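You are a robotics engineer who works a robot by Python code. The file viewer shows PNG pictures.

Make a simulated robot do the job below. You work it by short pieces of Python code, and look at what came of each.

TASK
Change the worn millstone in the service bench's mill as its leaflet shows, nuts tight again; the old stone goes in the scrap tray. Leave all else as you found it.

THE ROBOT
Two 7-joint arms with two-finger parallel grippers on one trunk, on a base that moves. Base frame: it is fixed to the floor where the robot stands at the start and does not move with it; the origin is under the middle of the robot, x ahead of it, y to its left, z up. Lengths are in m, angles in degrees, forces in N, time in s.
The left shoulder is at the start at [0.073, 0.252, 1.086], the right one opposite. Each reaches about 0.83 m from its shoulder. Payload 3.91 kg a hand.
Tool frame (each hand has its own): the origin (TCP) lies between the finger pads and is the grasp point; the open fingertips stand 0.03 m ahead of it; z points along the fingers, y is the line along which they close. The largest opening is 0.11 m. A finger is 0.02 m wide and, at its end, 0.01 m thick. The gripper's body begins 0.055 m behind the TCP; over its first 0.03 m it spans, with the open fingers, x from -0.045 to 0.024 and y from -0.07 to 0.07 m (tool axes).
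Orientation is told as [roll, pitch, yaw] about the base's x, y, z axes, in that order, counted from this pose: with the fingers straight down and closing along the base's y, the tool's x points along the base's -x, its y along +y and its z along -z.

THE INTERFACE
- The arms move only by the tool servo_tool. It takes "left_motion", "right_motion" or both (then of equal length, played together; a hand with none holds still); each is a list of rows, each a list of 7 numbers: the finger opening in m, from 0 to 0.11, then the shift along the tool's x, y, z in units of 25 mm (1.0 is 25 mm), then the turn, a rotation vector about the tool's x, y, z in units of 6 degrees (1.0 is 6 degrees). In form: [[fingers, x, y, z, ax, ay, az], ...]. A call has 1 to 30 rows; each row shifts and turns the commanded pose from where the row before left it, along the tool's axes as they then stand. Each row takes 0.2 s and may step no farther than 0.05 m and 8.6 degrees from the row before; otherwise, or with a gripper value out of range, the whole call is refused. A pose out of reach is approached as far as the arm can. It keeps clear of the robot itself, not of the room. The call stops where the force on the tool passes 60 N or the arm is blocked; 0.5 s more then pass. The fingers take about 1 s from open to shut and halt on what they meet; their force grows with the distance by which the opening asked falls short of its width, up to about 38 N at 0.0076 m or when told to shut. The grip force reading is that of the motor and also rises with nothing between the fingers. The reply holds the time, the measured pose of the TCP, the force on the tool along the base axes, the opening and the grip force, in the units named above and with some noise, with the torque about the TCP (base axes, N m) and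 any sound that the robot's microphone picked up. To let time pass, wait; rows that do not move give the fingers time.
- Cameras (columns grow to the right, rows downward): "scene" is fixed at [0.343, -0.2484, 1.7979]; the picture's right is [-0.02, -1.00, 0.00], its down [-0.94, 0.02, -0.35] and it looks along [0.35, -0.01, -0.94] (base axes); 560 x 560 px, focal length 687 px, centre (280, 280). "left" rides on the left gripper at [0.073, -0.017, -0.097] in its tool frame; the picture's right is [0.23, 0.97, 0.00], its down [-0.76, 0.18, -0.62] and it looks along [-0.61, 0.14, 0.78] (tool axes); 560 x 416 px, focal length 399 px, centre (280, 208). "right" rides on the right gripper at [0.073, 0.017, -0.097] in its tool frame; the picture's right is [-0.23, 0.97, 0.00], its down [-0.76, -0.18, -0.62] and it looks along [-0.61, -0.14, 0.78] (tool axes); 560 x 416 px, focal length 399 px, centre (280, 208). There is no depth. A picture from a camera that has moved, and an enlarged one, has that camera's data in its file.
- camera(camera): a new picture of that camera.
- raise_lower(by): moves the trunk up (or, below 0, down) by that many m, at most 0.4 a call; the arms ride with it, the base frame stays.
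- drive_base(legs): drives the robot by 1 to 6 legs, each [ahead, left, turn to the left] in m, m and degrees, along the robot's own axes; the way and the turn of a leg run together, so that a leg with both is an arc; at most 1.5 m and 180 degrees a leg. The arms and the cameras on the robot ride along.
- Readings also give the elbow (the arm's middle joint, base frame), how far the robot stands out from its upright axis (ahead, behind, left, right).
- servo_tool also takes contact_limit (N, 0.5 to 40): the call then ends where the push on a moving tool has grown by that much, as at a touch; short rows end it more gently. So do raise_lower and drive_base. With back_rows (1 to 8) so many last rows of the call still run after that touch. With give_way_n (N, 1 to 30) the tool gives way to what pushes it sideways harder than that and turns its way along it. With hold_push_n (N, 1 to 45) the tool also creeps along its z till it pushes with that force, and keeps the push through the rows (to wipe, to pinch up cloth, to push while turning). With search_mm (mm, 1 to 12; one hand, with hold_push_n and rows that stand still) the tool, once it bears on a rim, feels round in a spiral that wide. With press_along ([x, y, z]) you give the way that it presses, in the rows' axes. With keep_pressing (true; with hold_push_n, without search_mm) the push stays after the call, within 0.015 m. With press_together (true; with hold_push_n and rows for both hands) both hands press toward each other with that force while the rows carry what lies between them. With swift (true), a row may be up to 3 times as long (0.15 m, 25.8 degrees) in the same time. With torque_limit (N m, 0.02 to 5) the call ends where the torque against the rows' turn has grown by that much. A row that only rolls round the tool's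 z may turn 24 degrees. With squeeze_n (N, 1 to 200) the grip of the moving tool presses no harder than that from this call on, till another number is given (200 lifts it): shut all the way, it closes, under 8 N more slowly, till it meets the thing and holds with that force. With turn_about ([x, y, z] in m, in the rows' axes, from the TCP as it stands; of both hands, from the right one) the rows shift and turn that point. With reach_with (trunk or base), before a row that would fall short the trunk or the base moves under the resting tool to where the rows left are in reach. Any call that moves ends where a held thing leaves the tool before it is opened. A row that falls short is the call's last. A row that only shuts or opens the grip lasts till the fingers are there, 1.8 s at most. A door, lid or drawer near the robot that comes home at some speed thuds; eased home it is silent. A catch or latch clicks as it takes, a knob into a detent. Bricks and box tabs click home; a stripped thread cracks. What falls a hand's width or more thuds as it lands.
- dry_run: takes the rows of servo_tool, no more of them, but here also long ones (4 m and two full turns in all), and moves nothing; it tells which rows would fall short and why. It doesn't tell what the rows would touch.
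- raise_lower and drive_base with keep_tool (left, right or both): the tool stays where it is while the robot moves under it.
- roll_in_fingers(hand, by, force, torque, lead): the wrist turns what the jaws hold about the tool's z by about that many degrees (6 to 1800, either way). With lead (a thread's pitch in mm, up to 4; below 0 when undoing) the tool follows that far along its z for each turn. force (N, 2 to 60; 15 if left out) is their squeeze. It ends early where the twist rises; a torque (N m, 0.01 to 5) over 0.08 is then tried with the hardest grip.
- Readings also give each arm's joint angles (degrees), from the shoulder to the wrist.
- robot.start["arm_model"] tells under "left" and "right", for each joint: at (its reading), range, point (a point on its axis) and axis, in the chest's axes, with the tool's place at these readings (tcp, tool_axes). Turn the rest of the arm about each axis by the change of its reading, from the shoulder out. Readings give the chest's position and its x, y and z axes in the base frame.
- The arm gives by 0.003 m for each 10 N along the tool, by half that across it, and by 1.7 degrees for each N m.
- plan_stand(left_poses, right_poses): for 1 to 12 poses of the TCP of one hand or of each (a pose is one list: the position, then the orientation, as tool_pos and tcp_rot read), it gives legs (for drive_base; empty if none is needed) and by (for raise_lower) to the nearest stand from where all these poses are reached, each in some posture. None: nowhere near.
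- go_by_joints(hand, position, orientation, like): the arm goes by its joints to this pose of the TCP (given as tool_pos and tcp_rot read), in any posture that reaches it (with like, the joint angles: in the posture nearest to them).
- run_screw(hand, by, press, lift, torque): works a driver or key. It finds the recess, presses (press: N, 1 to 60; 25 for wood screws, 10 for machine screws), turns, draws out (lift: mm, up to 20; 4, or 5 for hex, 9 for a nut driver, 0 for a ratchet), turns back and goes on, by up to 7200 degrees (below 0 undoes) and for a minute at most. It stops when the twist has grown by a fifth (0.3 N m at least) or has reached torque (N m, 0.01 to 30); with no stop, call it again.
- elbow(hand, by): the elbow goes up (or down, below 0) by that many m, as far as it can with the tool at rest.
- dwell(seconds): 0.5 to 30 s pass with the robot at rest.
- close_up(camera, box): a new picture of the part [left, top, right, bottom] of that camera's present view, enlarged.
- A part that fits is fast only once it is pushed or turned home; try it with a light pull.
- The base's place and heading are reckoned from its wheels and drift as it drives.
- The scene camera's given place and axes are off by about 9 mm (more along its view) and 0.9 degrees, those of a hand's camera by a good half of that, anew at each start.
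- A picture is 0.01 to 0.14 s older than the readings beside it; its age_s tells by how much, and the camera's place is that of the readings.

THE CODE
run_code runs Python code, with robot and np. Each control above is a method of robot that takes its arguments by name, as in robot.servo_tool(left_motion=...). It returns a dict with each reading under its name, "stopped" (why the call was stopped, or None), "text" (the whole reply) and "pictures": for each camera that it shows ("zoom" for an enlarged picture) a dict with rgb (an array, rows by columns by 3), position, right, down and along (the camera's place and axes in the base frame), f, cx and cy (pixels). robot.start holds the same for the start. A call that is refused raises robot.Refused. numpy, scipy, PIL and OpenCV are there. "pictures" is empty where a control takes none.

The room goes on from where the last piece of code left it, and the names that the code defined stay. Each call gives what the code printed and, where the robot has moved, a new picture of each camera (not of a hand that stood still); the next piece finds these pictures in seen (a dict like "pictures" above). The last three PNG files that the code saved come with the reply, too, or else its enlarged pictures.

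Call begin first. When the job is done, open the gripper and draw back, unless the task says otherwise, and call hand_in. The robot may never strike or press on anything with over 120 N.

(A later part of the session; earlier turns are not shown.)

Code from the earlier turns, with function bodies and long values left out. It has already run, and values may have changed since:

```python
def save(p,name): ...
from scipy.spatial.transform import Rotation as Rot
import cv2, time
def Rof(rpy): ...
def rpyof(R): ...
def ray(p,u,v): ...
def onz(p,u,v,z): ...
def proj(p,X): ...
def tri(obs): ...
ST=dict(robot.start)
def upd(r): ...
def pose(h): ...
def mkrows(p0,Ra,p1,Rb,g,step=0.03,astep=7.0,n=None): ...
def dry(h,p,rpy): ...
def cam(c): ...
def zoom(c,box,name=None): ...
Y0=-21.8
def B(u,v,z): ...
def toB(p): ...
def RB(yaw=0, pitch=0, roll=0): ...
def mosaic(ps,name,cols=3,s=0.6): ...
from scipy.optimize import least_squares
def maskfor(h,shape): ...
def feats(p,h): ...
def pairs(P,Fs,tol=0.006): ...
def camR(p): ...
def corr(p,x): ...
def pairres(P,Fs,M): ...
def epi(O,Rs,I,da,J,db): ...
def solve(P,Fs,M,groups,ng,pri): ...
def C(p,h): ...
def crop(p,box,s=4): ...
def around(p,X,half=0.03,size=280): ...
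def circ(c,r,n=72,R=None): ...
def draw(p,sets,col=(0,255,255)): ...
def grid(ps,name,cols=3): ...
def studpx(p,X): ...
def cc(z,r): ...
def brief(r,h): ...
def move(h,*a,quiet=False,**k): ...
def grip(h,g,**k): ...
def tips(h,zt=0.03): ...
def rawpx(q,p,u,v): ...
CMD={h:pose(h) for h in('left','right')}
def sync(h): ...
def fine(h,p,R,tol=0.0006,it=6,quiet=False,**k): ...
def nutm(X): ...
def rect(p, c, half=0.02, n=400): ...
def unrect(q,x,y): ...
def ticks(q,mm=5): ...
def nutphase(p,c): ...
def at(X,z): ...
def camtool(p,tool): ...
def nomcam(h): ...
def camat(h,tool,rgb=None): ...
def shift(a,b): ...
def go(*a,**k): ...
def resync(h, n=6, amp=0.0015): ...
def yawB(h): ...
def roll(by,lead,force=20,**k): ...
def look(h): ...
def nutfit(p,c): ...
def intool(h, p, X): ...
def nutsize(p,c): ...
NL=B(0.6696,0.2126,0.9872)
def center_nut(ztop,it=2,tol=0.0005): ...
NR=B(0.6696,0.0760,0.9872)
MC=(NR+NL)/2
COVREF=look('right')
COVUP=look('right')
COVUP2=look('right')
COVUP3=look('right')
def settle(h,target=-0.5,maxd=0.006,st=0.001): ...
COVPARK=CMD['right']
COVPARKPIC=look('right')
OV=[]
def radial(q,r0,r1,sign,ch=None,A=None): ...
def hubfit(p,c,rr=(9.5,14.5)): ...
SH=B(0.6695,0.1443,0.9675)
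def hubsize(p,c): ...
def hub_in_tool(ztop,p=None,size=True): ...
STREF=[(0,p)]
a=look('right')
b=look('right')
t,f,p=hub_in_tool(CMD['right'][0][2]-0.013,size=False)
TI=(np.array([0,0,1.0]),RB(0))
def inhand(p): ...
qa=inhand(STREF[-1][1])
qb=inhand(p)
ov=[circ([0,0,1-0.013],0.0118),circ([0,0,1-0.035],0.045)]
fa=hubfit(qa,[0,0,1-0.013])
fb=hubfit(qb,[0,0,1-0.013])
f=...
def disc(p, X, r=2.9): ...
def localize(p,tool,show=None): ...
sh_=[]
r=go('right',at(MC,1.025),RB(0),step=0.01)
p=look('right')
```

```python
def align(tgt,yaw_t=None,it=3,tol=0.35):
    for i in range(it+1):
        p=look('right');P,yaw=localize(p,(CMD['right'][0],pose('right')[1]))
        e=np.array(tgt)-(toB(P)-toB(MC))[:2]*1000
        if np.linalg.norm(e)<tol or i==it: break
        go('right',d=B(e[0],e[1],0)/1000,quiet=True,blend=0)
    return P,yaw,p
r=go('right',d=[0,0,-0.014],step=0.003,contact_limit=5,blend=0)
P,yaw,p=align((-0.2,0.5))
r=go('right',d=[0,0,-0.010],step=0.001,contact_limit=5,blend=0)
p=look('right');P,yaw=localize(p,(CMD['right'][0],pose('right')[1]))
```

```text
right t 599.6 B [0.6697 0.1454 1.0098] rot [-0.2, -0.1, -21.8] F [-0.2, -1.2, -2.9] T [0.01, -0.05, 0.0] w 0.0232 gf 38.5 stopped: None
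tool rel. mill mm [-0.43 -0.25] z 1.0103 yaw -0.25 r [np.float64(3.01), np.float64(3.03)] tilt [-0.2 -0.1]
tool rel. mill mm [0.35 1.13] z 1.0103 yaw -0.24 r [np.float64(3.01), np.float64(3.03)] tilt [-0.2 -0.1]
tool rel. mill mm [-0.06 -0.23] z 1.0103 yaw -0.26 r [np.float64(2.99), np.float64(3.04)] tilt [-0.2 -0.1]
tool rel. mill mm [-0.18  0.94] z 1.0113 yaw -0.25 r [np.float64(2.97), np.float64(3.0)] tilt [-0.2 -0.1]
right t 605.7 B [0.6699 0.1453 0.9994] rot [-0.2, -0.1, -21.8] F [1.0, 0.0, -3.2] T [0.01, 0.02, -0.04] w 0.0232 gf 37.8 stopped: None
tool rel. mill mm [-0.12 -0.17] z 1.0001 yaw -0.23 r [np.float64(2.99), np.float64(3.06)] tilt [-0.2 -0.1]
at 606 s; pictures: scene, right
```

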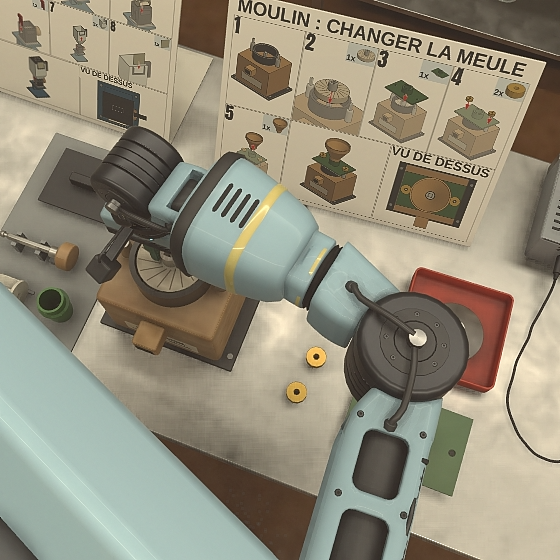

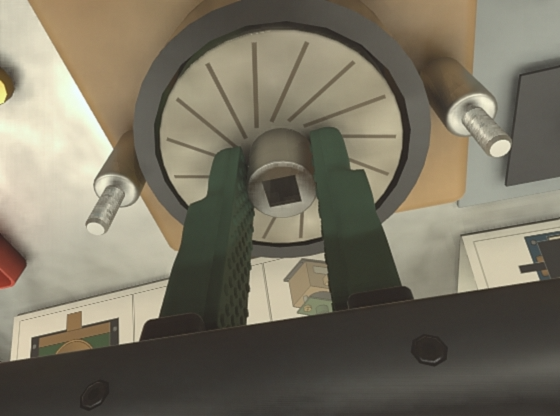

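```python
r=go('right',d=[0,0,-0.025],step=0.001,contact_limit=7,blend=0)
settle('right',target=4,maxd=0.004)
p=look('right');P,yaw=localize(p,(CMD['right'][0],pose('right')[1]))
t,f,p=hub_in_tool(CMD['right'][0][2]-0.013,p=p,size=False)
grid([crop(STREF[0][1],[40,0,560,300],2),crop(p,[40,0,560,300],2)],'a.png',1)
```

```text
right t 611.3 B [0.669  0.1451 0.9819] rot [-0.2, -0.1, -21.8] F [0.5, 0.5, -2.5] T [0.01, -0.02, -0.01] w 0.0232 gf 38.4 stopped: stopped in row 23 (right hand): the force on the tool changed by as much as was asked; the commanded pose now lies on the row's line, as far along as the tool got
 settle 0.001 [-0.21, -0.4, 1.83]
 settle 0.002 [-0.02, 0.17, 2.8]
 settle 0.003 [1.65, -0.21, 5.16]
tool rel. mill mm [-0.29  0.73] z 0.9821 yaw -0.21 r [np.float64(2.86), np.float64(2.93)] tilt [-0.1 -0.2]
hub in tool mm [ 0.37 -0.01 13.  ] world [0.6687 0.1451 0.9659] r 11.33 ang 0.0 sq [ 0.4  -0.01] 5.5
at 614 s; pictures: scene, right, a.png
```

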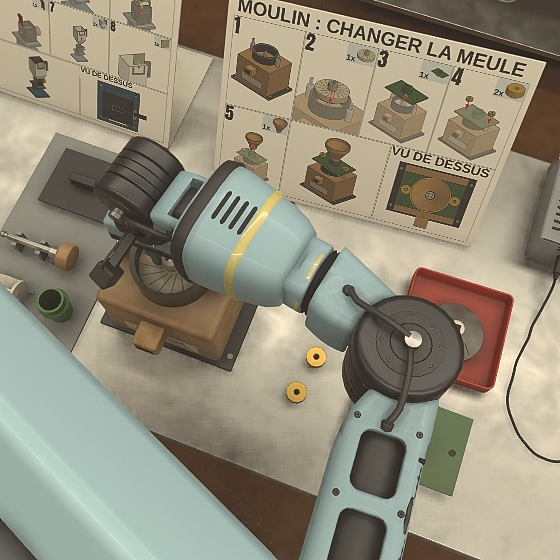

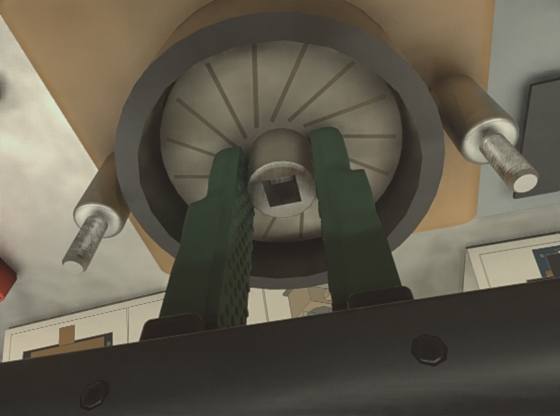

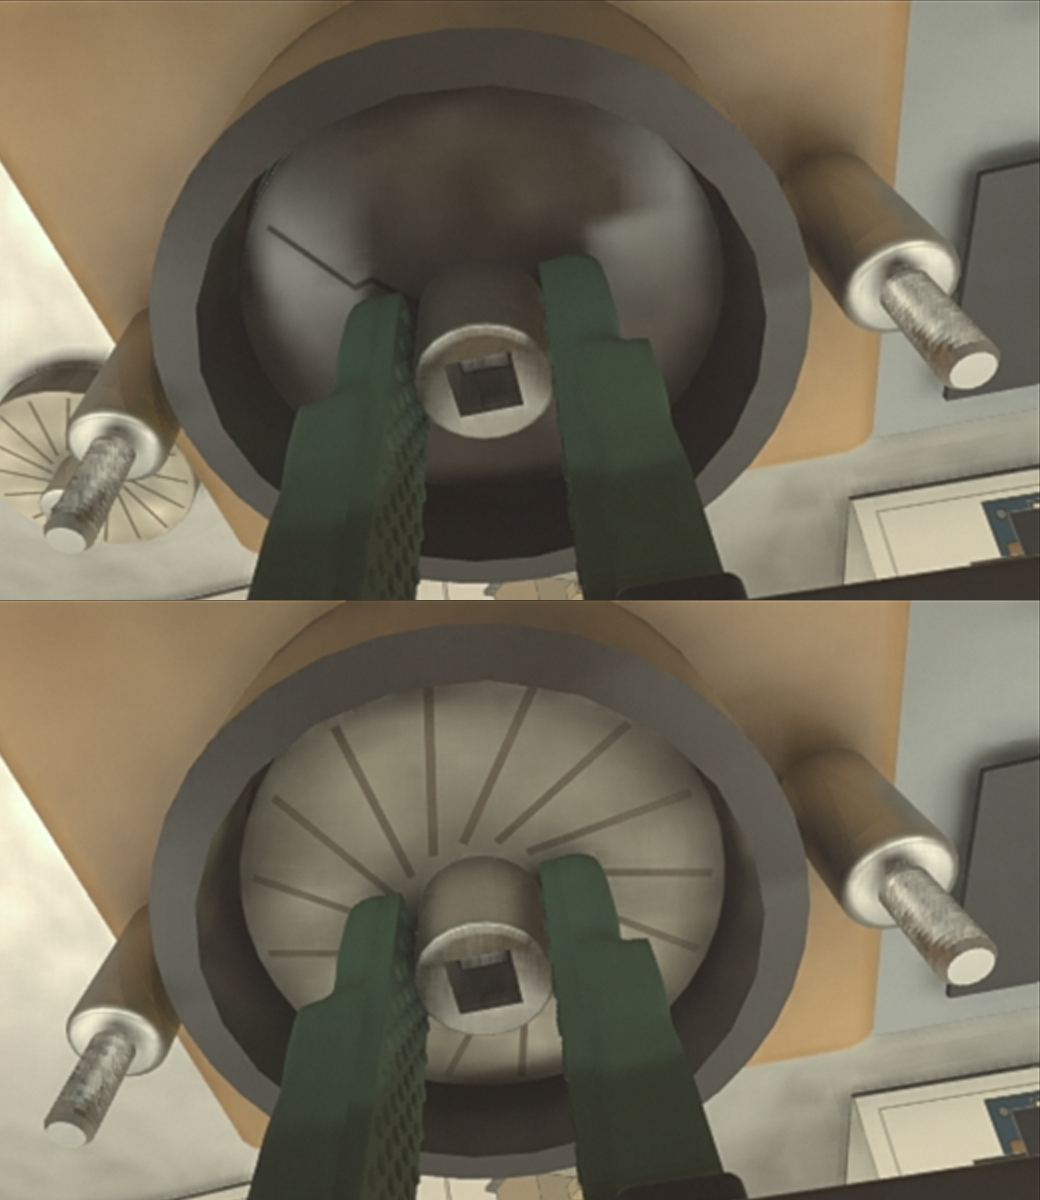

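```python
settle('right',target=12,maxd=0.004)
p=look('right');P,yaw=localize(p,(CMD['right'][0],pose('right')[1]))
r=go('right',d=[0,0,0.003],blend=0,hold=2)
r=grip('right',0.038)
r=go('right',d=[0,0,0.055],step=0.008)
resync('right',4)
go('right',B(0.67,0.144,1.04),RB(0),quiet=True);p=look('right')
go('right',B(0.62,0.144,1.06),RB(0),quiet=True);p2=look('right')
for q in (p,p2,OV[1],OV[0]):
    f=hubfit(q,SH);print(toB(f['c'])[:2]*1000+f['sq'],f['r'],f['ang'],f['half'])
grid([around(q,at(MC,0.96),0.06,500) for q in(OV[1],p,OV[0],p2)],'a.png',2)
```

```text
settle 0.001 [0.06, -0.74, 7.18]
 settle 0.002 [-0.61, -0.93, 8.91]
 settle 0.003 [1.68, -0.88, 11.25]
 settle 0.004 [2.23, -1.23, 13.22]
tool rel. mill mm [-1.34 -0.47] z 0.9731 yaw -1.84 r [np.float64(2.88), np.float64(2.76)] tilt [-0.1 -0.2]
right t 619.2 B [0.669  0.1453 0.9819] rot [-0.1, -0.2, -21.8] F [0.2, -1.6, 8.1] T [-0.01, 0.04, -0.08] w 0.0232 gf 37.8 stopped: None
right t 620.6 B [0.6692 0.1453 0.9823] rot [-0.2, -0.1, -21.8] F [-0.2, 0.1, 0.0] T [-0.03, 0.02, -0.02] w 0.0384 gf 0.1 stopped: None
right t 622.4 B [0.6685 0.1455 1.0346] rot [-0.1, -0.1, -21.8] F [0.0, -0.3, 0.4] T [0.01, 0.01, 0.02] w 0.0384 gf 0.0 stopped: None
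[670.0901 144.9744] 11.4 -0.24 5.46
[670.7678 145.2564] 11.46 -0.34 5.45
[670.5673 143.9453] 11.52 -0.29 5.5
[669.9303 144.5392] 11.68 -0.19 5.48
at 627 s; pictures: scene, right, a.png
```

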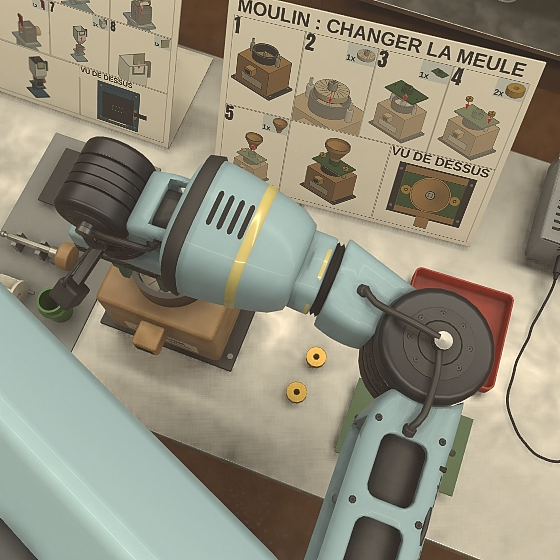

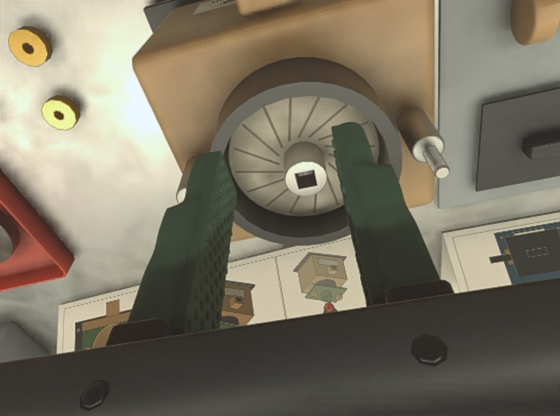

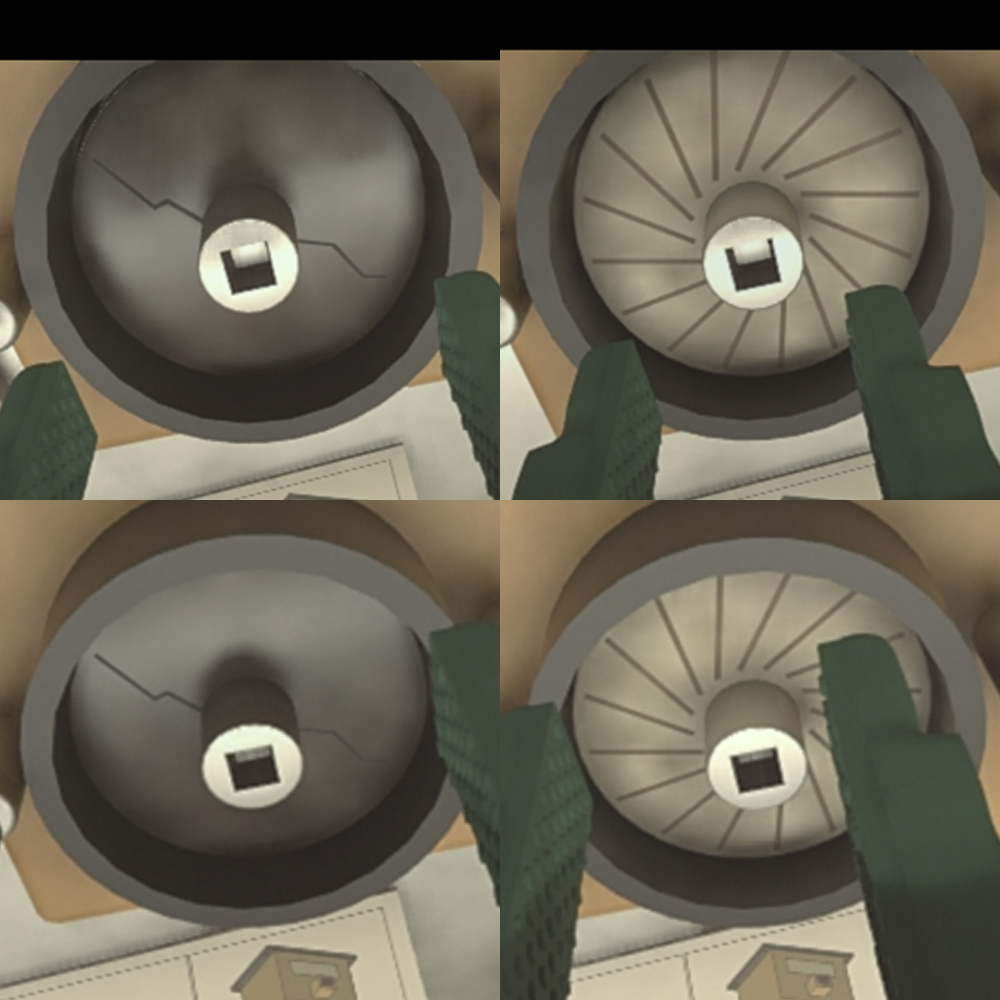

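```python
def holefit(p,X,r=4.9):
    c=np.array(X,float)
    q=rect(p,c,0.012,240);im=q['rgb'].astype(np.float32)
    ref=np.median(np.concatenate([im[:20].reshape(-1,3),im[-20:].reshape(-1,3)]),0)
    dv=np.minimum(np.linalg.norm(im-ref,axis=2)/np.linalg.norm(ref),0.35)
    yy,xx=np.mgrid[-65:66,-65:66];rr=np.hypot(xx,yy)/10
    k=(rr<r)/np.sum(rr<r)-((rr>r+0.2)&(rr<r+1.5))/np.sum((rr>r+0.2)&(rr<r+1.5))
    m=cv2.filter2D(dv,-1,k.astype(np.float32))[65:175,65:175];j,i=np.unravel_index(m.argmax(),m.shape)
    c=unrect(q,i+65.5,j+65.5)
    for it in range(2):
        q=rect(p,c,0.010,200);im=q['rgb'].astype(np.float32)
        dv=np.minimum(np.linalg.norm(im-ref,axis=2)/np.linalg.norm(ref),0.45)*500
        pts=radial(dict(q,rgb=np.dstack([dv]*3)),r-0.9,r+0.9,-1)
        s=least_squares(lambda x:np.linalg.norm(pts-x[:2],axis=1)-x[2],[0,0,r],loss='cauchy',f_scale=0.1).x
        c=c+B(s[0],s[1],0)/1000
    return c,s[2],ticks(rect(p,c,0.010,200),2)
def cover_in_tool(p,zt=0.0335,show=None):
    q=inhand(p);hs=[holefit(q,B(0,s*0.0683,1-zt)) for s in(-1,1)]
    if show is not None: show+=[h[2] for h in hs]
    a,b=hs[0][0],hs[1][0];o=q['position'];k=0.1366/np.linalg.norm(a-b);a=o+(a-o)*k;b=o+(b-o)*k
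    c=toB((a+b)/2);d=toB(b-a);ang=np.degrees(np.arctan2(-d[0],d[1]))
    print('cover in hand: u,v mm',(c[:2]*1000).round(2),'below tcp',round((1-c[2])*1000,2),'ang',round(ang,2),'r',[round(float(h[1]),2) for h in hs])
    return c[:2]*1000,(1-c[2])*1000,ang
sh_=[]
for p in(COVUP,COVUP2,COVUP3,COVPARKPIC): cover_in_tool(p,show=sh_)
go('right',B(0.60,-0.20,1.06),RB(0),g=0.066,quiet=True)
go('right',at(COVPARK[0],0.90),RB(0),quiet=True)
r=go('right',at(COVPARK[0],0.8555),RB(0),step=0.006,contact_limit=6)
p=look('right');res=cover_in_tool(p,show=sh_)
grid(sh_,'a.png',4)
```

```text
cover in hand: u,v mm [-0.79 -0.42] below tcp 36.57 ang 0.09 r [4.92, 4.87]
cover in hand: u,v mm [-0.8  -0.42] below tcp 36.37 ang 0.11 r [4.8, 4.8]
cover in hand: u,v mm [-0.79 -0.46] below tcp 36.58 ang 0.13 r [4.87, 4.92]
cover in hand: u,v mm [-0.77 -0.4 ] below tcp 36.5 ang 0.08 r [4.9, 4.89]
right t 633.9 B [ 0.5894 -0.2206  0.8575] rot [0.3, 0.3, -21.9] F [-0.5, -0.1, 0.1] T [0.0, 0.01, 0.0] w 0.0663 gf 0.1 stopped: None
cover in hand: u,v mm [-0.17 -0.81] below tcp 36.32 ang 0.37 r [4.93, 4.89]
at 634 s; pictures: scene, right, a.png
```

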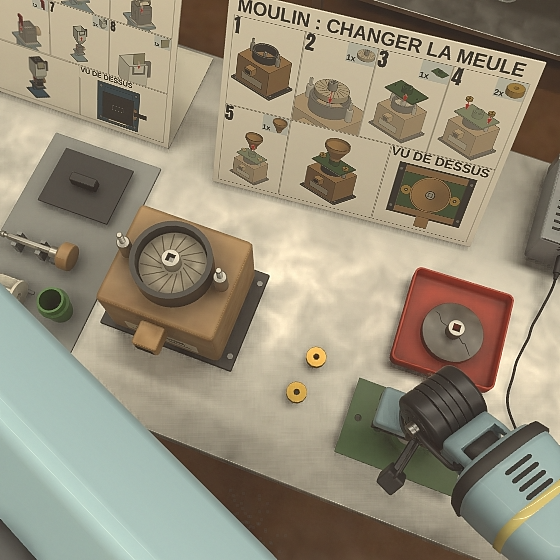

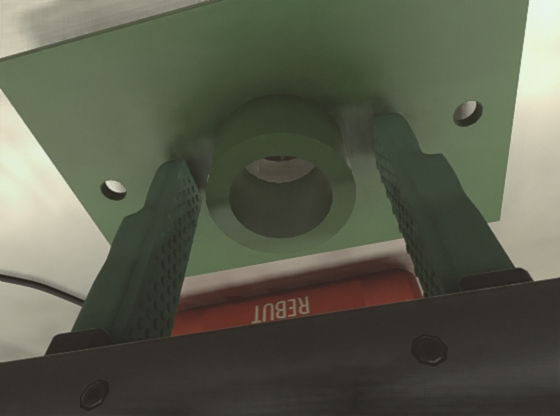

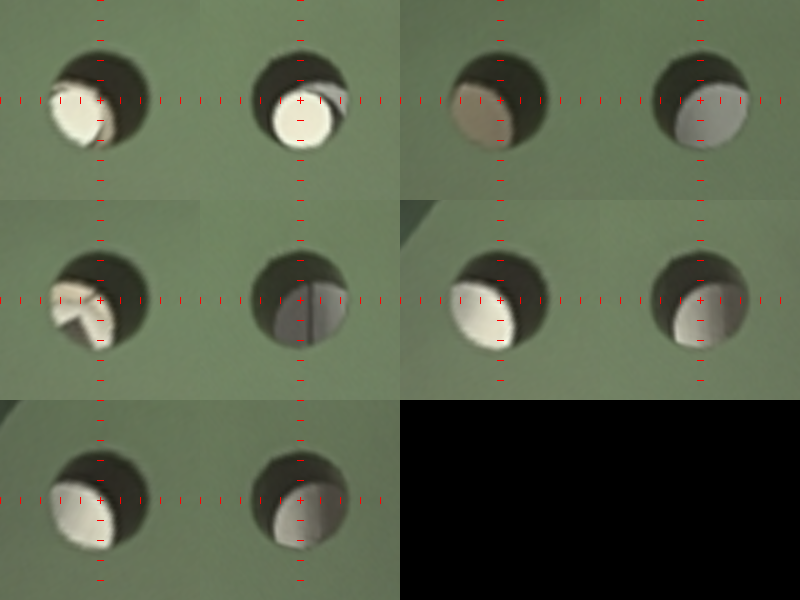

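```python
r=grip('right',0.0,squeeze_n=200)
r=go('right',d=[0,0,0.02],step=0.005)
p=look('right');cover_in_tool(p)
go('right',B(0.59,-0.22,1.09),RB(0),step=0.02,quiet=True)
go('right',at(MC,1.09),RB(0),step=0.02,quiet=True)
resync('right',6)
r=go('right',at(MC,1.058),RB(0),step=0.008)
p=look('right');cv=cover_in_tool(p)
grid([crop(COVUP2,[0,0,560,300],2),crop(p,[0,0,560,300],2)],'a.png',1)
print(toB(COVUP2['cmd'][0]),toB(COVUP2['position']),toB(p['position']))
```

```text
right t 635.3 B [ 0.5893 -0.2204  0.8576] rot [0.0, 0.0, -22.0] F [0.3, 0.9, -0.1] T [-0.18, 0.01, 0.01] w 0.0477 gf 38.1 stopped: None
right t 636.5 B [ 0.5893 -0.2229  0.8757] rot [0.2, 0.2, -22.0] F [0.9, 0.1, -5.3] T [-0.02, 0.03, 0.01] w 0.0477 gf 37.6 stopped: None
cover in hand: u,v mm [-0.11 -0.01] below tcp 36.47 ang 0.11 r [4.93, 4.91]
right t 649.1 B [0.6695 0.1431 1.0579] rot [-0.3, 0.0, -21.5] F [0.0, -0.3, -5.4] T [0.02, 0.0, -0.01] w 0.0477 gf 38.0 stopped: None
cover in hand: u,v mm [-0.04  0.02] below tcp 36.43 ang 0.09 r [4.92, 4.82]
[0.6696 0.1443 1.056 ] [0.5938 0.1596 1.1502] [0.5929 0.1602 1.1516]
at 650 s; pictures: scene, right, a.png
```

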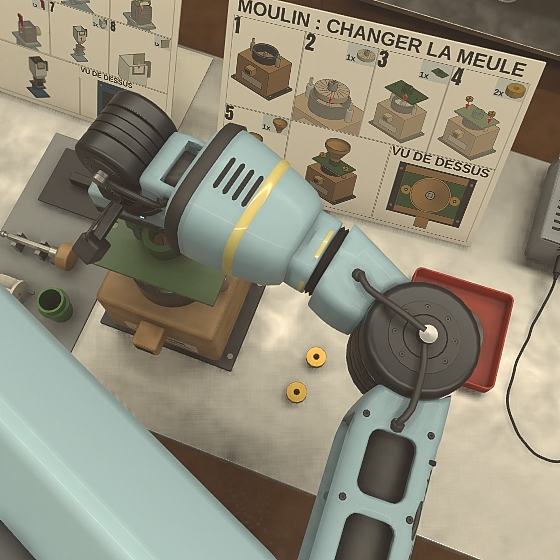

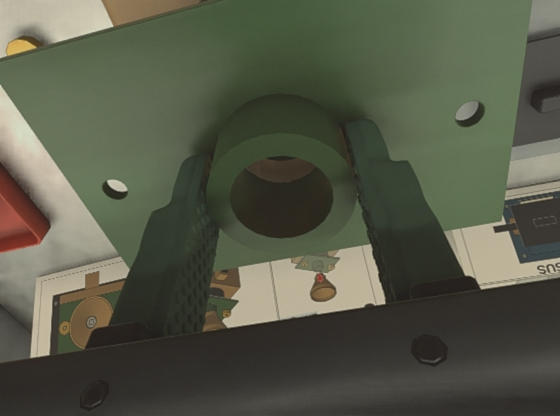

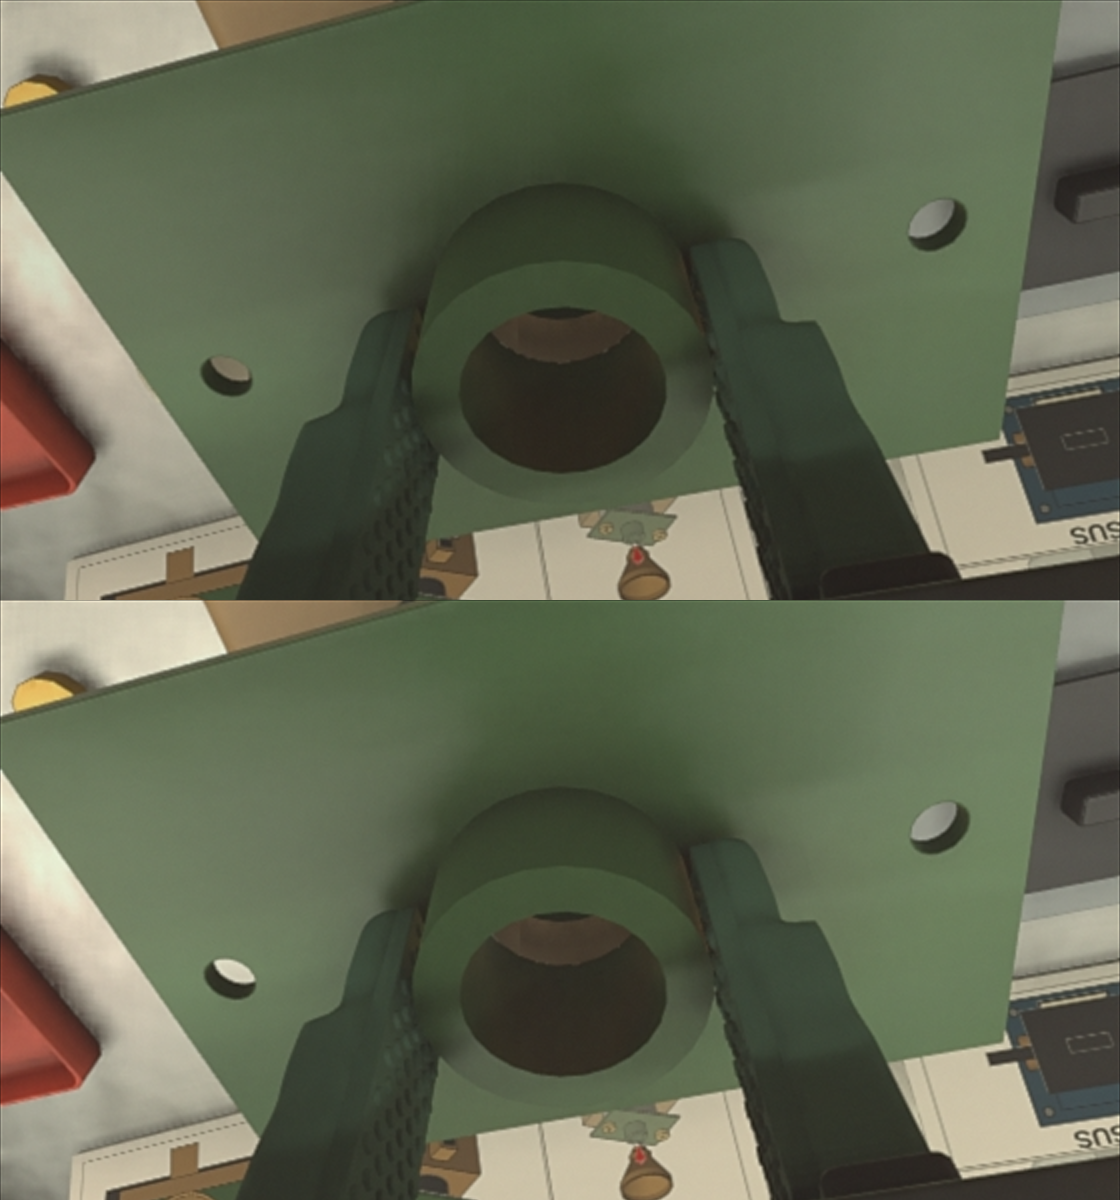

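```python
r=go('right',at(MC,1.030),RB(0),step=0.003,contact_limit=5)
p=look('right')
def holes_view(p,ztool=0.0365):
    q=inhand(p);return [ticks(rect(q,B(0,s*0.0683,1-ztool),0.010,300),1) for s in(1,-1)]
grid(holes_view(COVUP)+holes_view(p),'a.png',2)
```

```text
right t 652.3 B [0.6693 0.1445 1.0293] rot [-0.3, 0.0, -21.5] F [0.8, -0.3, -6.1] T [-0.01, -0.02, 0.03] w 0.0477 gf 37.8 stopped: None
at 653 s; pictures: scene, right, a.png
```

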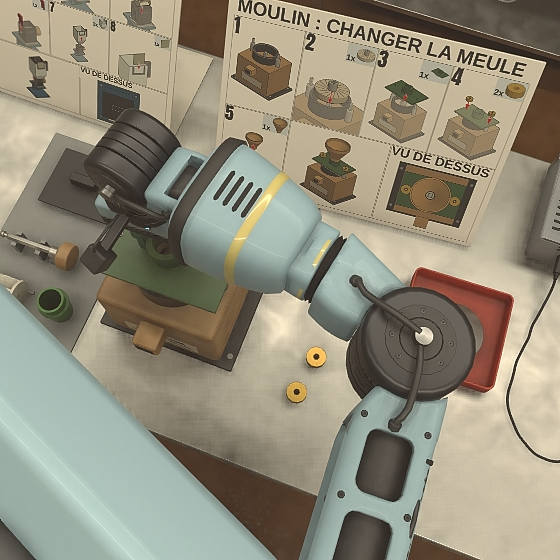

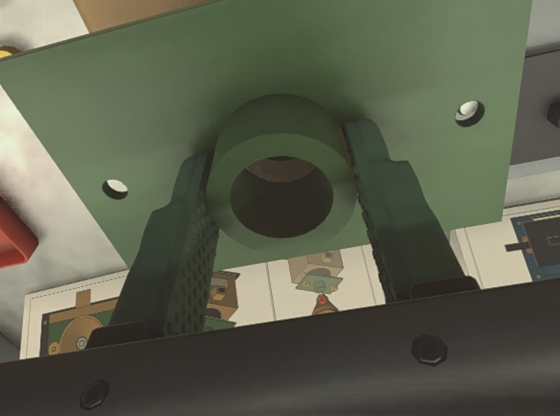

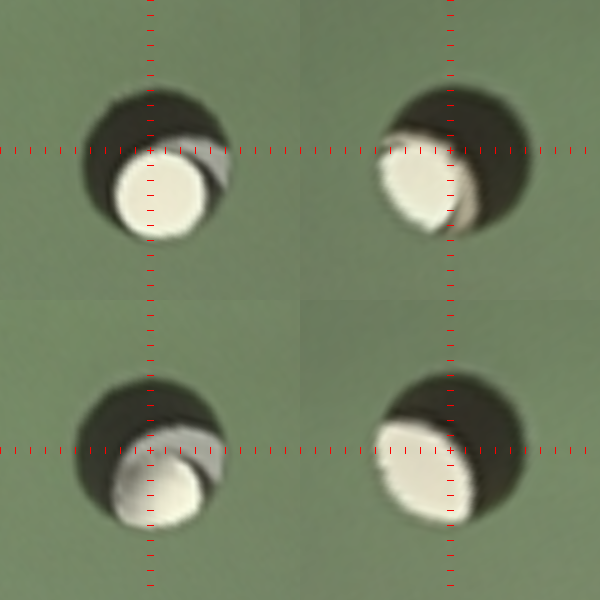

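```python
Rn=Rot.from_euler('xz',[0.4,-0.15],degrees=True).as_matrix()@CMD['right'][1]
r=go('right',R=Rn,d=B(0,0.0012,0),blend=0)
p1=look('right')
r=go('right',d=[0,0,-0.003],step=0.001,contact_limit=4,blend=0)
p2=look('right')
grid(holes_view(p1)+holes_view(p2),'a.png',2)
```

```text
right t 653.3 B [0.6701 0.1439 1.0306] rot [0.2, 0.2, -22.0] F [0.4, 0.3, -5.2] T [0.02, 0.0, 0.0] w 0.0477 gf 37.9 stopped: None
right t 654.8 B [0.6702 0.144  1.0268] rot [0.2, 0.2, -22.0] F [-1.0, -0.3, -5.5] T [-0.01, 0.0, 0.0] w 0.0477 gf 38.0 stopped: None
at 655 s; pictures: scene, a.png
```

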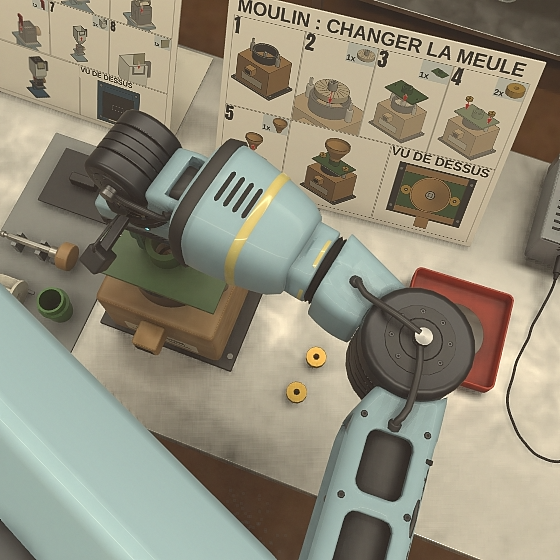

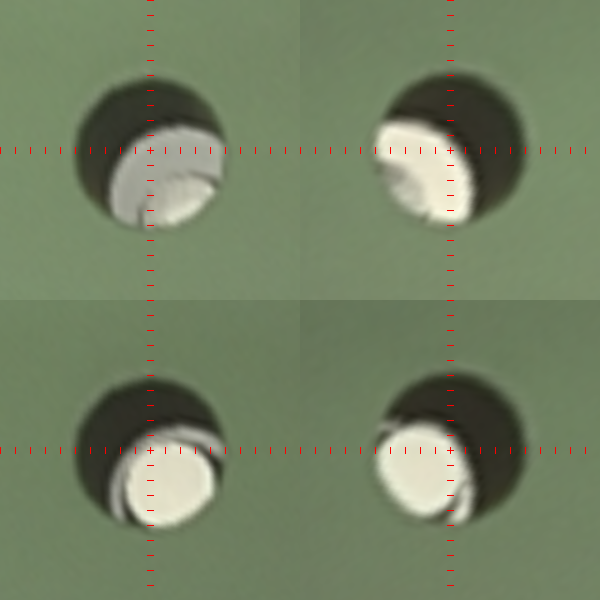

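```python
r=go('right',d=[0,0,-0.024],step=0.001,contact_limit=8,blend=0)
p=look('right');P,yaw=localize(p,(pose('right')[0],pose('right')[1]))
grid([crop(COVREF,[0,20,560,300],2),crop(p,[0,20,560,300],2)],'a.png',1)
```

```text
right t 660.5 B [0.6702 0.1455 1.0071] rot [-0.2, 0.0, -22.0] F [-0.3, 0.0, -4.8] T [0.02, -0.01, 0.0] w 0.0477 gf 37.8 stopped: stopped in row 23 (right hand): the force on the tool changed by as much as was asked; the commanded pose now lies on the row's line, as far along as the tool got
tool rel. mill mm [0.5  1.08] z 1.0077 yaw -0.39 r [np.float64(3.01), np.float64(3.02)] tilt [0.1 0.2]
at 661 s; pictures: scene, right, a.png
```

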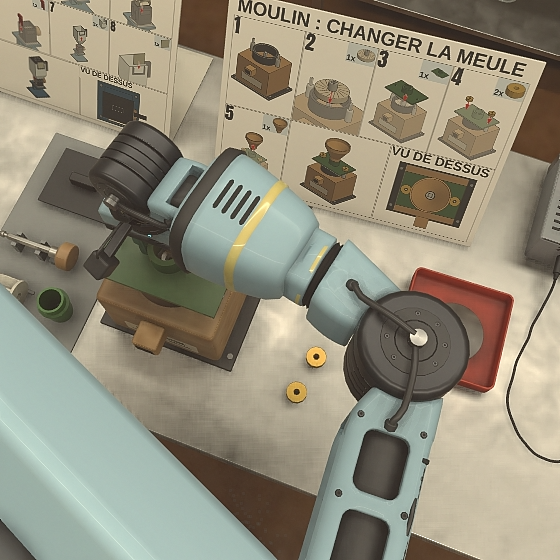

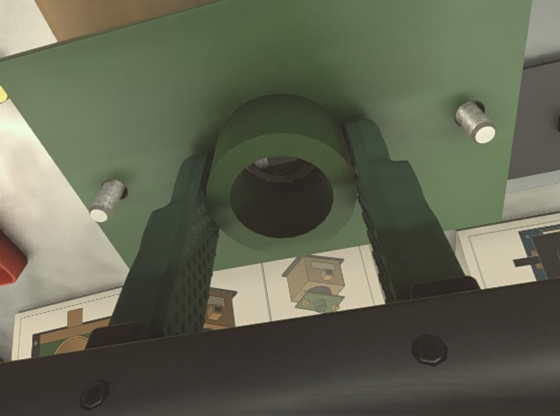

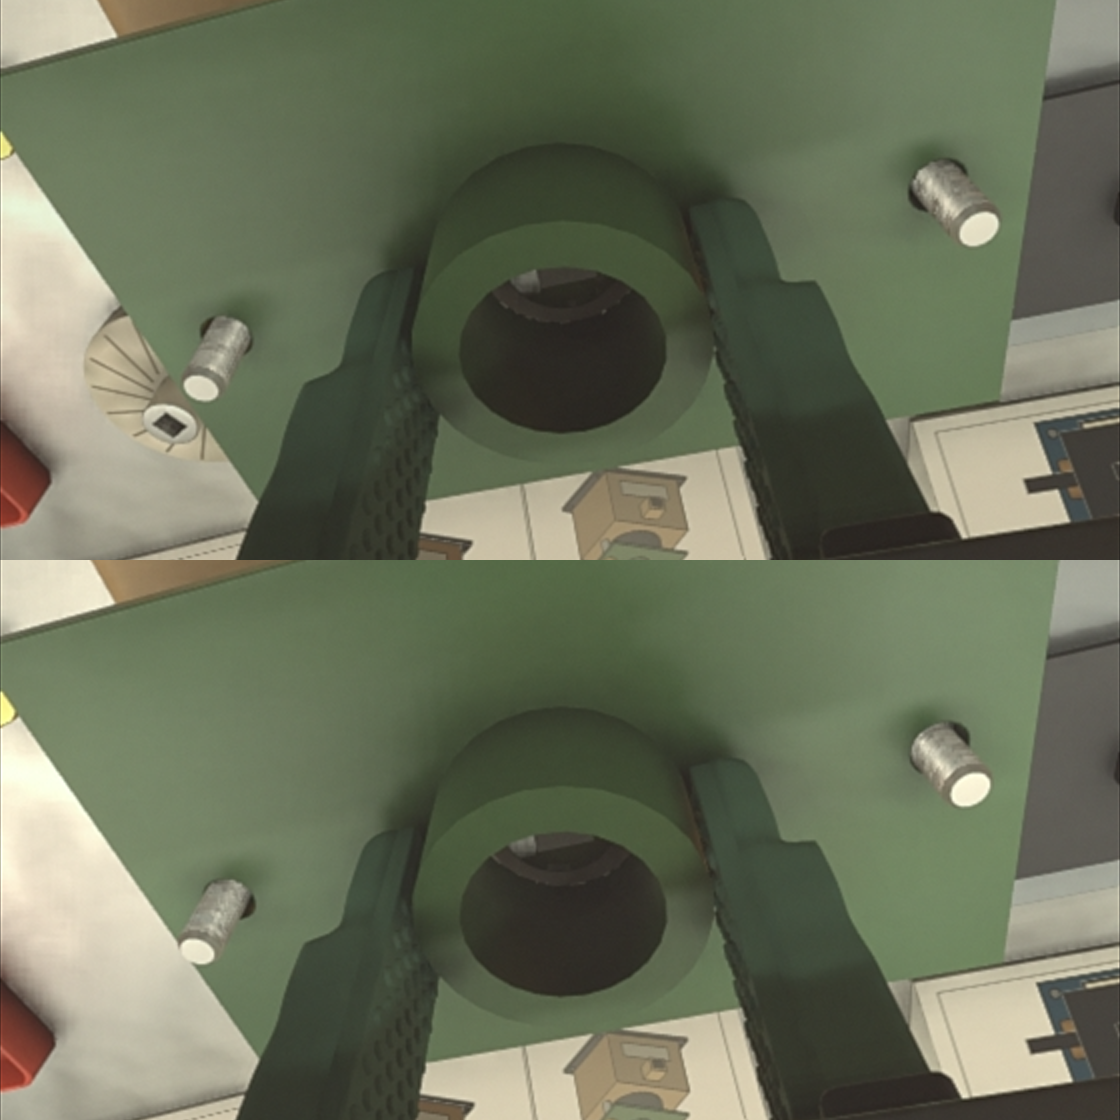

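```python
Rn=Rot.from_euler('z',0.3,degrees=True).as_matrix()@CMD['right'][1]
r=go('right',R=Rn,d=B(-0.0004,-0.0009,0),blend=0)
p=look('right');P,yaw=localize(p,(pose('right')[0],pose('right')[1]))
settle('right',target=6,maxd=0.006)
p=look('right');P,yaw=localize(p,(pose('right')[0],pose('right')[1]))
r=grip('right',0.066)
r=go('right',d=[0,0,0.04],step=0.008)
p=look('right');P,yaw=localize(p,(pose('right')[0],pose('right')[1]))
save(crop(p,[60,20,520,260],2.4),'a.png')
```

```text
right t 661.5 B [0.6695 0.1445 1.0081] rot [0.4, -0.4, -21.5] F [0.3, 1.0, -5.6] T [0.03, -0.01, 0.04] w 0.0477 gf 37.7 stopped: None
tool rel. mill mm [-0.16 -0.39] z 1.0079 yaw 0.18 r [np.float64(3.04), np.float64(3.03)] tilt [ 0.4 -0.4]
 settle 0.001 [0.42, 0.15, -2.26]
 settle 0.002 [0.42, 0.57, -0.87]
 settle 0.003 [0.78, 2.64, 2.22]
 settle 0.004 [1.19, 2.46, 4.41]
 settle 0.005 [0.91, 1.99, 4.51]
 settle 0.006 [0.64, 0.69, 7.01]
tool rel. mill mm [-0.23 -0.61] z 1.0071 yaw 0.08 r [np.float64(3.03), np.float64(3.01)] tilt [-0.  -0.1]
right t 669.3 B [0.6697 0.1432 1.0071] rot [0.0, -0.1, -21.6] F [0.2, 0.5, -0.6] T [-0.02, 0.01, 0.01] w 0.0654 gf 0.0 stopped: None
right t 670.7 B [0.6689 0.1455 1.0408] rot [0.0, -0.1, -21.6] F [-0.5, -0.7, -0.1] T [-0.01, -0.02, -0.03] w 0.0654 gf 0.1 stopped: None
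tool rel. mill mm [-0.44  1.17] z 1.0416 yaw 0.05 r [np.float64(3.03), np.float64(3.02)] tilt [-0.  -0.1]
at 671 s; pictures: scene, right, a.png
```

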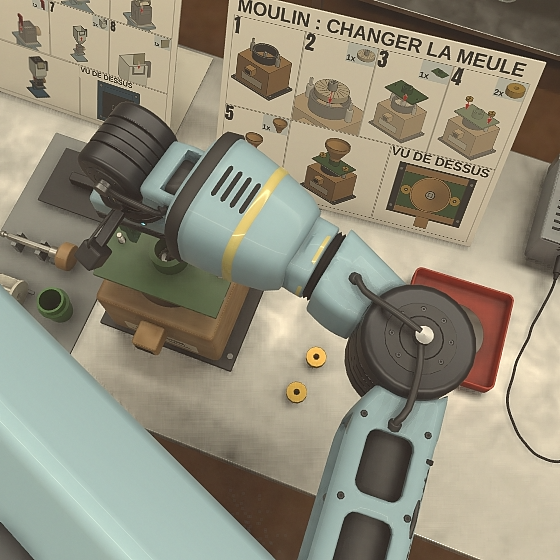

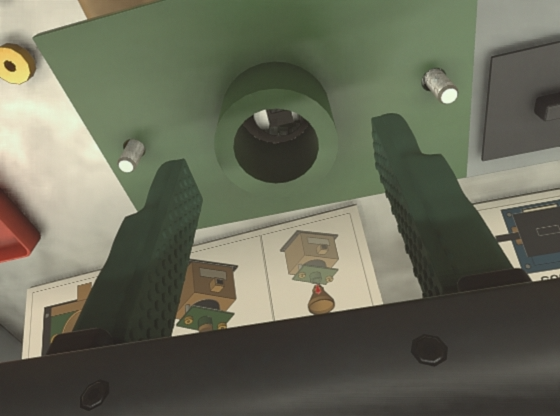

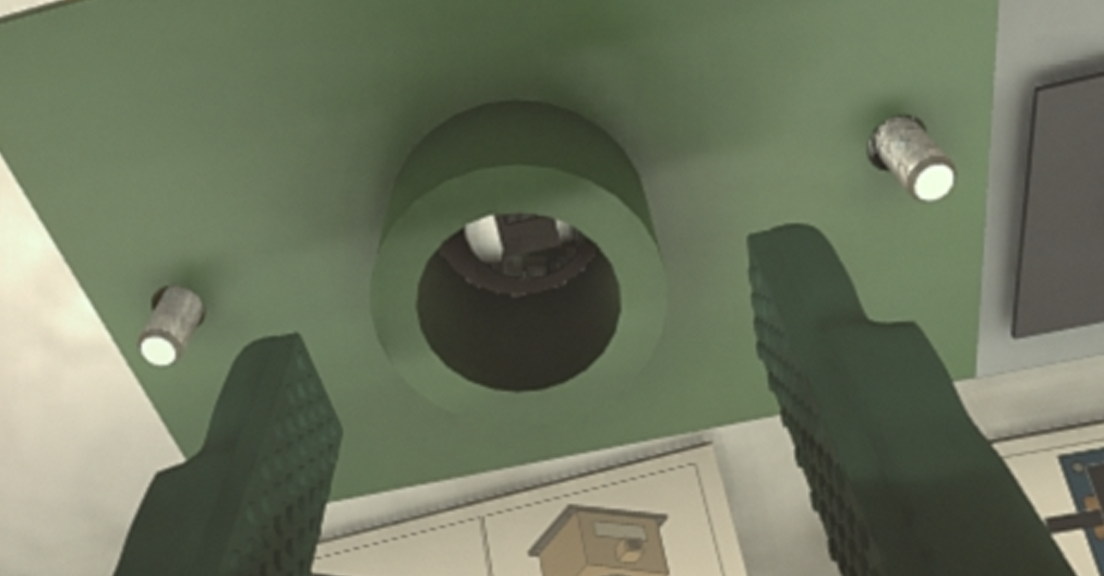

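```python
go('right',d=[0,0,0.03],quiet=True)
go('right',B(0.595,-0.06,1.07),RB(0),g=0.042,quiet=True)
go('right',B(0.595,-0.06,0.86),RB(0),quiet=True,step=0.025)
resync('right',6)
def nut_here(ztop,guess=None):
    p=look('right');q=camat('right',CMD['right'],p['rgb'])
    c,f=nutfit(q,at(CMD['right'][0] if guess is None else guess,ztop));t=intool('right',q,c)
    c2,f2=nutsize(q,c)
    print('nut in tool mm',(t*1000).round(2),'by size',(intool('right',q,c2)*1000).round(2),'world',toB(c),'r',f['r'],'corner',f['corner'])
    return c,t,f,q
c,t,f,q=nut_here(0.8128)
save(ticks(rect(q,c)),'a.png')
```

```text
nut in tool mm [ 0.42  0.15 46.65] by size [ 0.8   0.22 45.97] world [ 0.5955 -0.0599  0.8128] r 14.42 corner 27.0
at 680 s; pictures: scene, right, a.png
```

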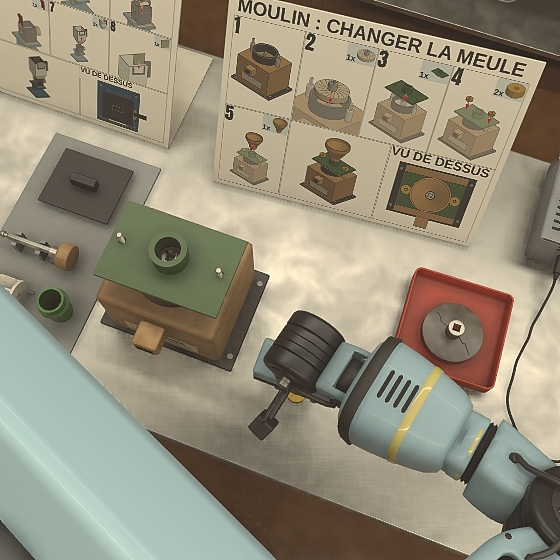

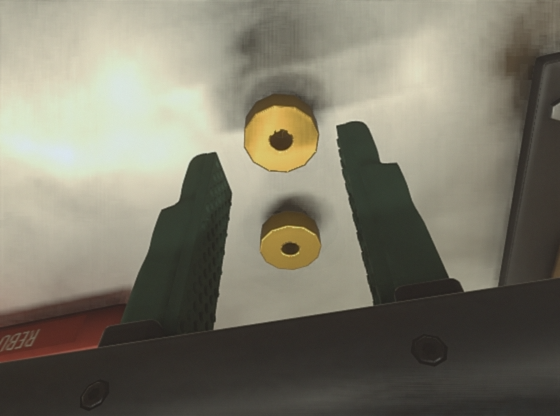

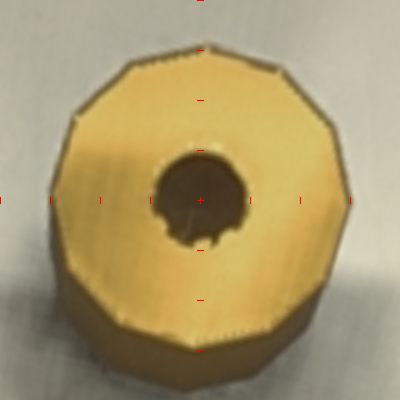

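```python
go('right',at(c,0.845),RB(18),quiet=True,blend=0,step=0.006)
r=go('right',at(c,0.8335),RB(18),blend=0,step=0.003,contact_limit=5)
c,t,f,q=nut_here(0.8128)
if np.linalg.norm(t[:2])>0.0006:
    go('right',d=CMD['right'][1]@np.array([t[0],t[1],0])*0.8,quiet=True,blend=0);c,t,f,q=nut_here(0.8128)
r=grip('right',0.0,squeeze_n=200)
r=go('right',d=[0,0,0.03],step=0.006)
def nut_inhand(p,zt=0.0207):
    q=inhand(p);c,f=nutfit(q,[0,0,1-zt]);print('in hand u,v',(toB(c)[:2]*1000).round(2),f);return q,c
p=look('right');q,cn=nut_inhand(p)
grid([ticks(rect(q,[0,0,1-0.0207]),1),draw(crop(q,[200,90,360,250],2.5),[circ([0,0,1-0.0207],0.0148),circ([0,0,1-0.0317],0.0148)])],'a.png',2)
```

```text
right t 682.3 B [ 0.5922 -0.0613  0.8332] rot [0.3, 0.0, -4.4] F [0.8, 0.5, 1.4] T [0.03, -0.03, -0.03] w 0.0416 gf 0.1 stopped: None
nut in tool mm [-2.13 -0.63 20.7 ] by size [-1.16 -0.42 19.29] world [ 0.5977 -0.0598  0.8128] r 14.53 corner 28.2
nut in tool mm [-0.54 -0.68 20.7 ] by size [ 0.47 -0.46 19.21] world [ 0.598  -0.0603  0.8128] r 14.53 corner 27.8
right t 684.8 B [ 0.5947 -0.0593  0.8328] rot [0.3, 0.0, -4.1] F [-0.3, -0.4, -0.1] T [-0.02, -0.06, 0.01] w 0.027 gf 38.6 stopped: None
right t 686.1 B [ 0.5968 -0.0599  0.8632] rot [0.3, 0.0, -4.1] F [-0.5, 0.3, -0.8] T [0.0, 0.01, 0.01] w 0.027 gf 38.3 stopped: None
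in hand u,v [ 0.7  -0.51] {'r': np.float64(14.46), 'du': np.float64(0.01), 'dv': np.float64(0.02), 'amp': np.float64(0.2), 'corner': np.float64(9.1)}
at 687 s; pictures: scene, right, a.png
```

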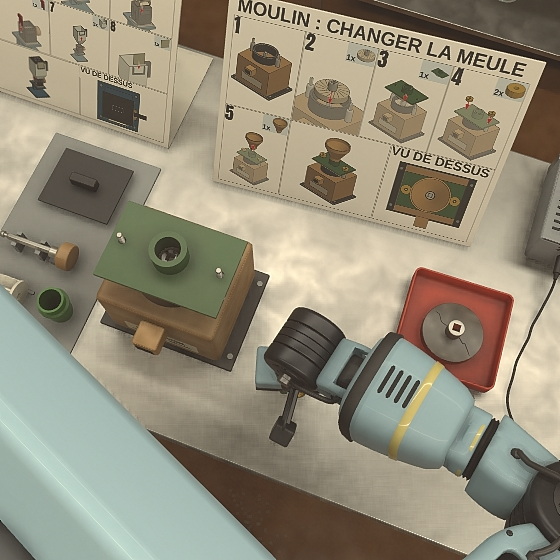

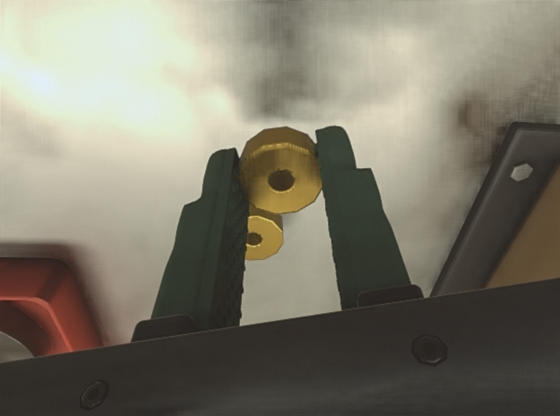

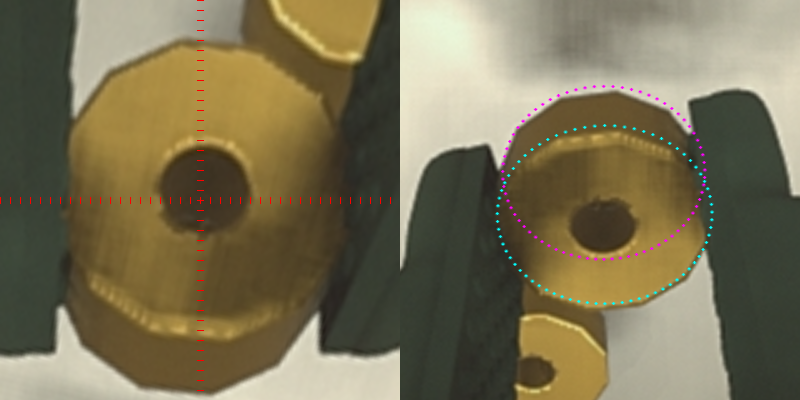

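```python
go('right',B(0.60,-0.06,1.07),RB(20),quiet=True)
go('right',at(NL,1.07),RB(20),quiet=True)
go('right',at(NL,1.052),RB(20),quiet=True,step=0.006)
resync('right',6)
go('right',at(NL,1.052),RB(20),quiet=True,step=0.006)
def stud_off(X,off=(0,0),name='a.png'):
    p=look('right');tool=(CMD['right'][0],pose('right')[1]);q=camat('right',tool,p['rgb'])
    uv,rr,im=disc(q,X);c=onz(q,*uv,X[2])
    held=tool[0]+tool[1]@np.array([-off[0]/1000,off[1]/1000,0.026])
    e=c-held;e[2]=0;print('stud - nut (u,v mm)',(toB(e)[:2]*1000).round(2),'r',round(rr,2),'rot',ST['right_tcp_rot'])
    grid([im,crop(q,[200,40,360,240],2.5)],name,2)
    return e
e=stud_off(NL,(0.3,-0.4))
```

```text
stud - nut (u,v mm) [-1.34  0.05] r 3.0 rot [-0.3, 0.0, -1.4]
at 696 s; pictures: scene, right, a.png
```

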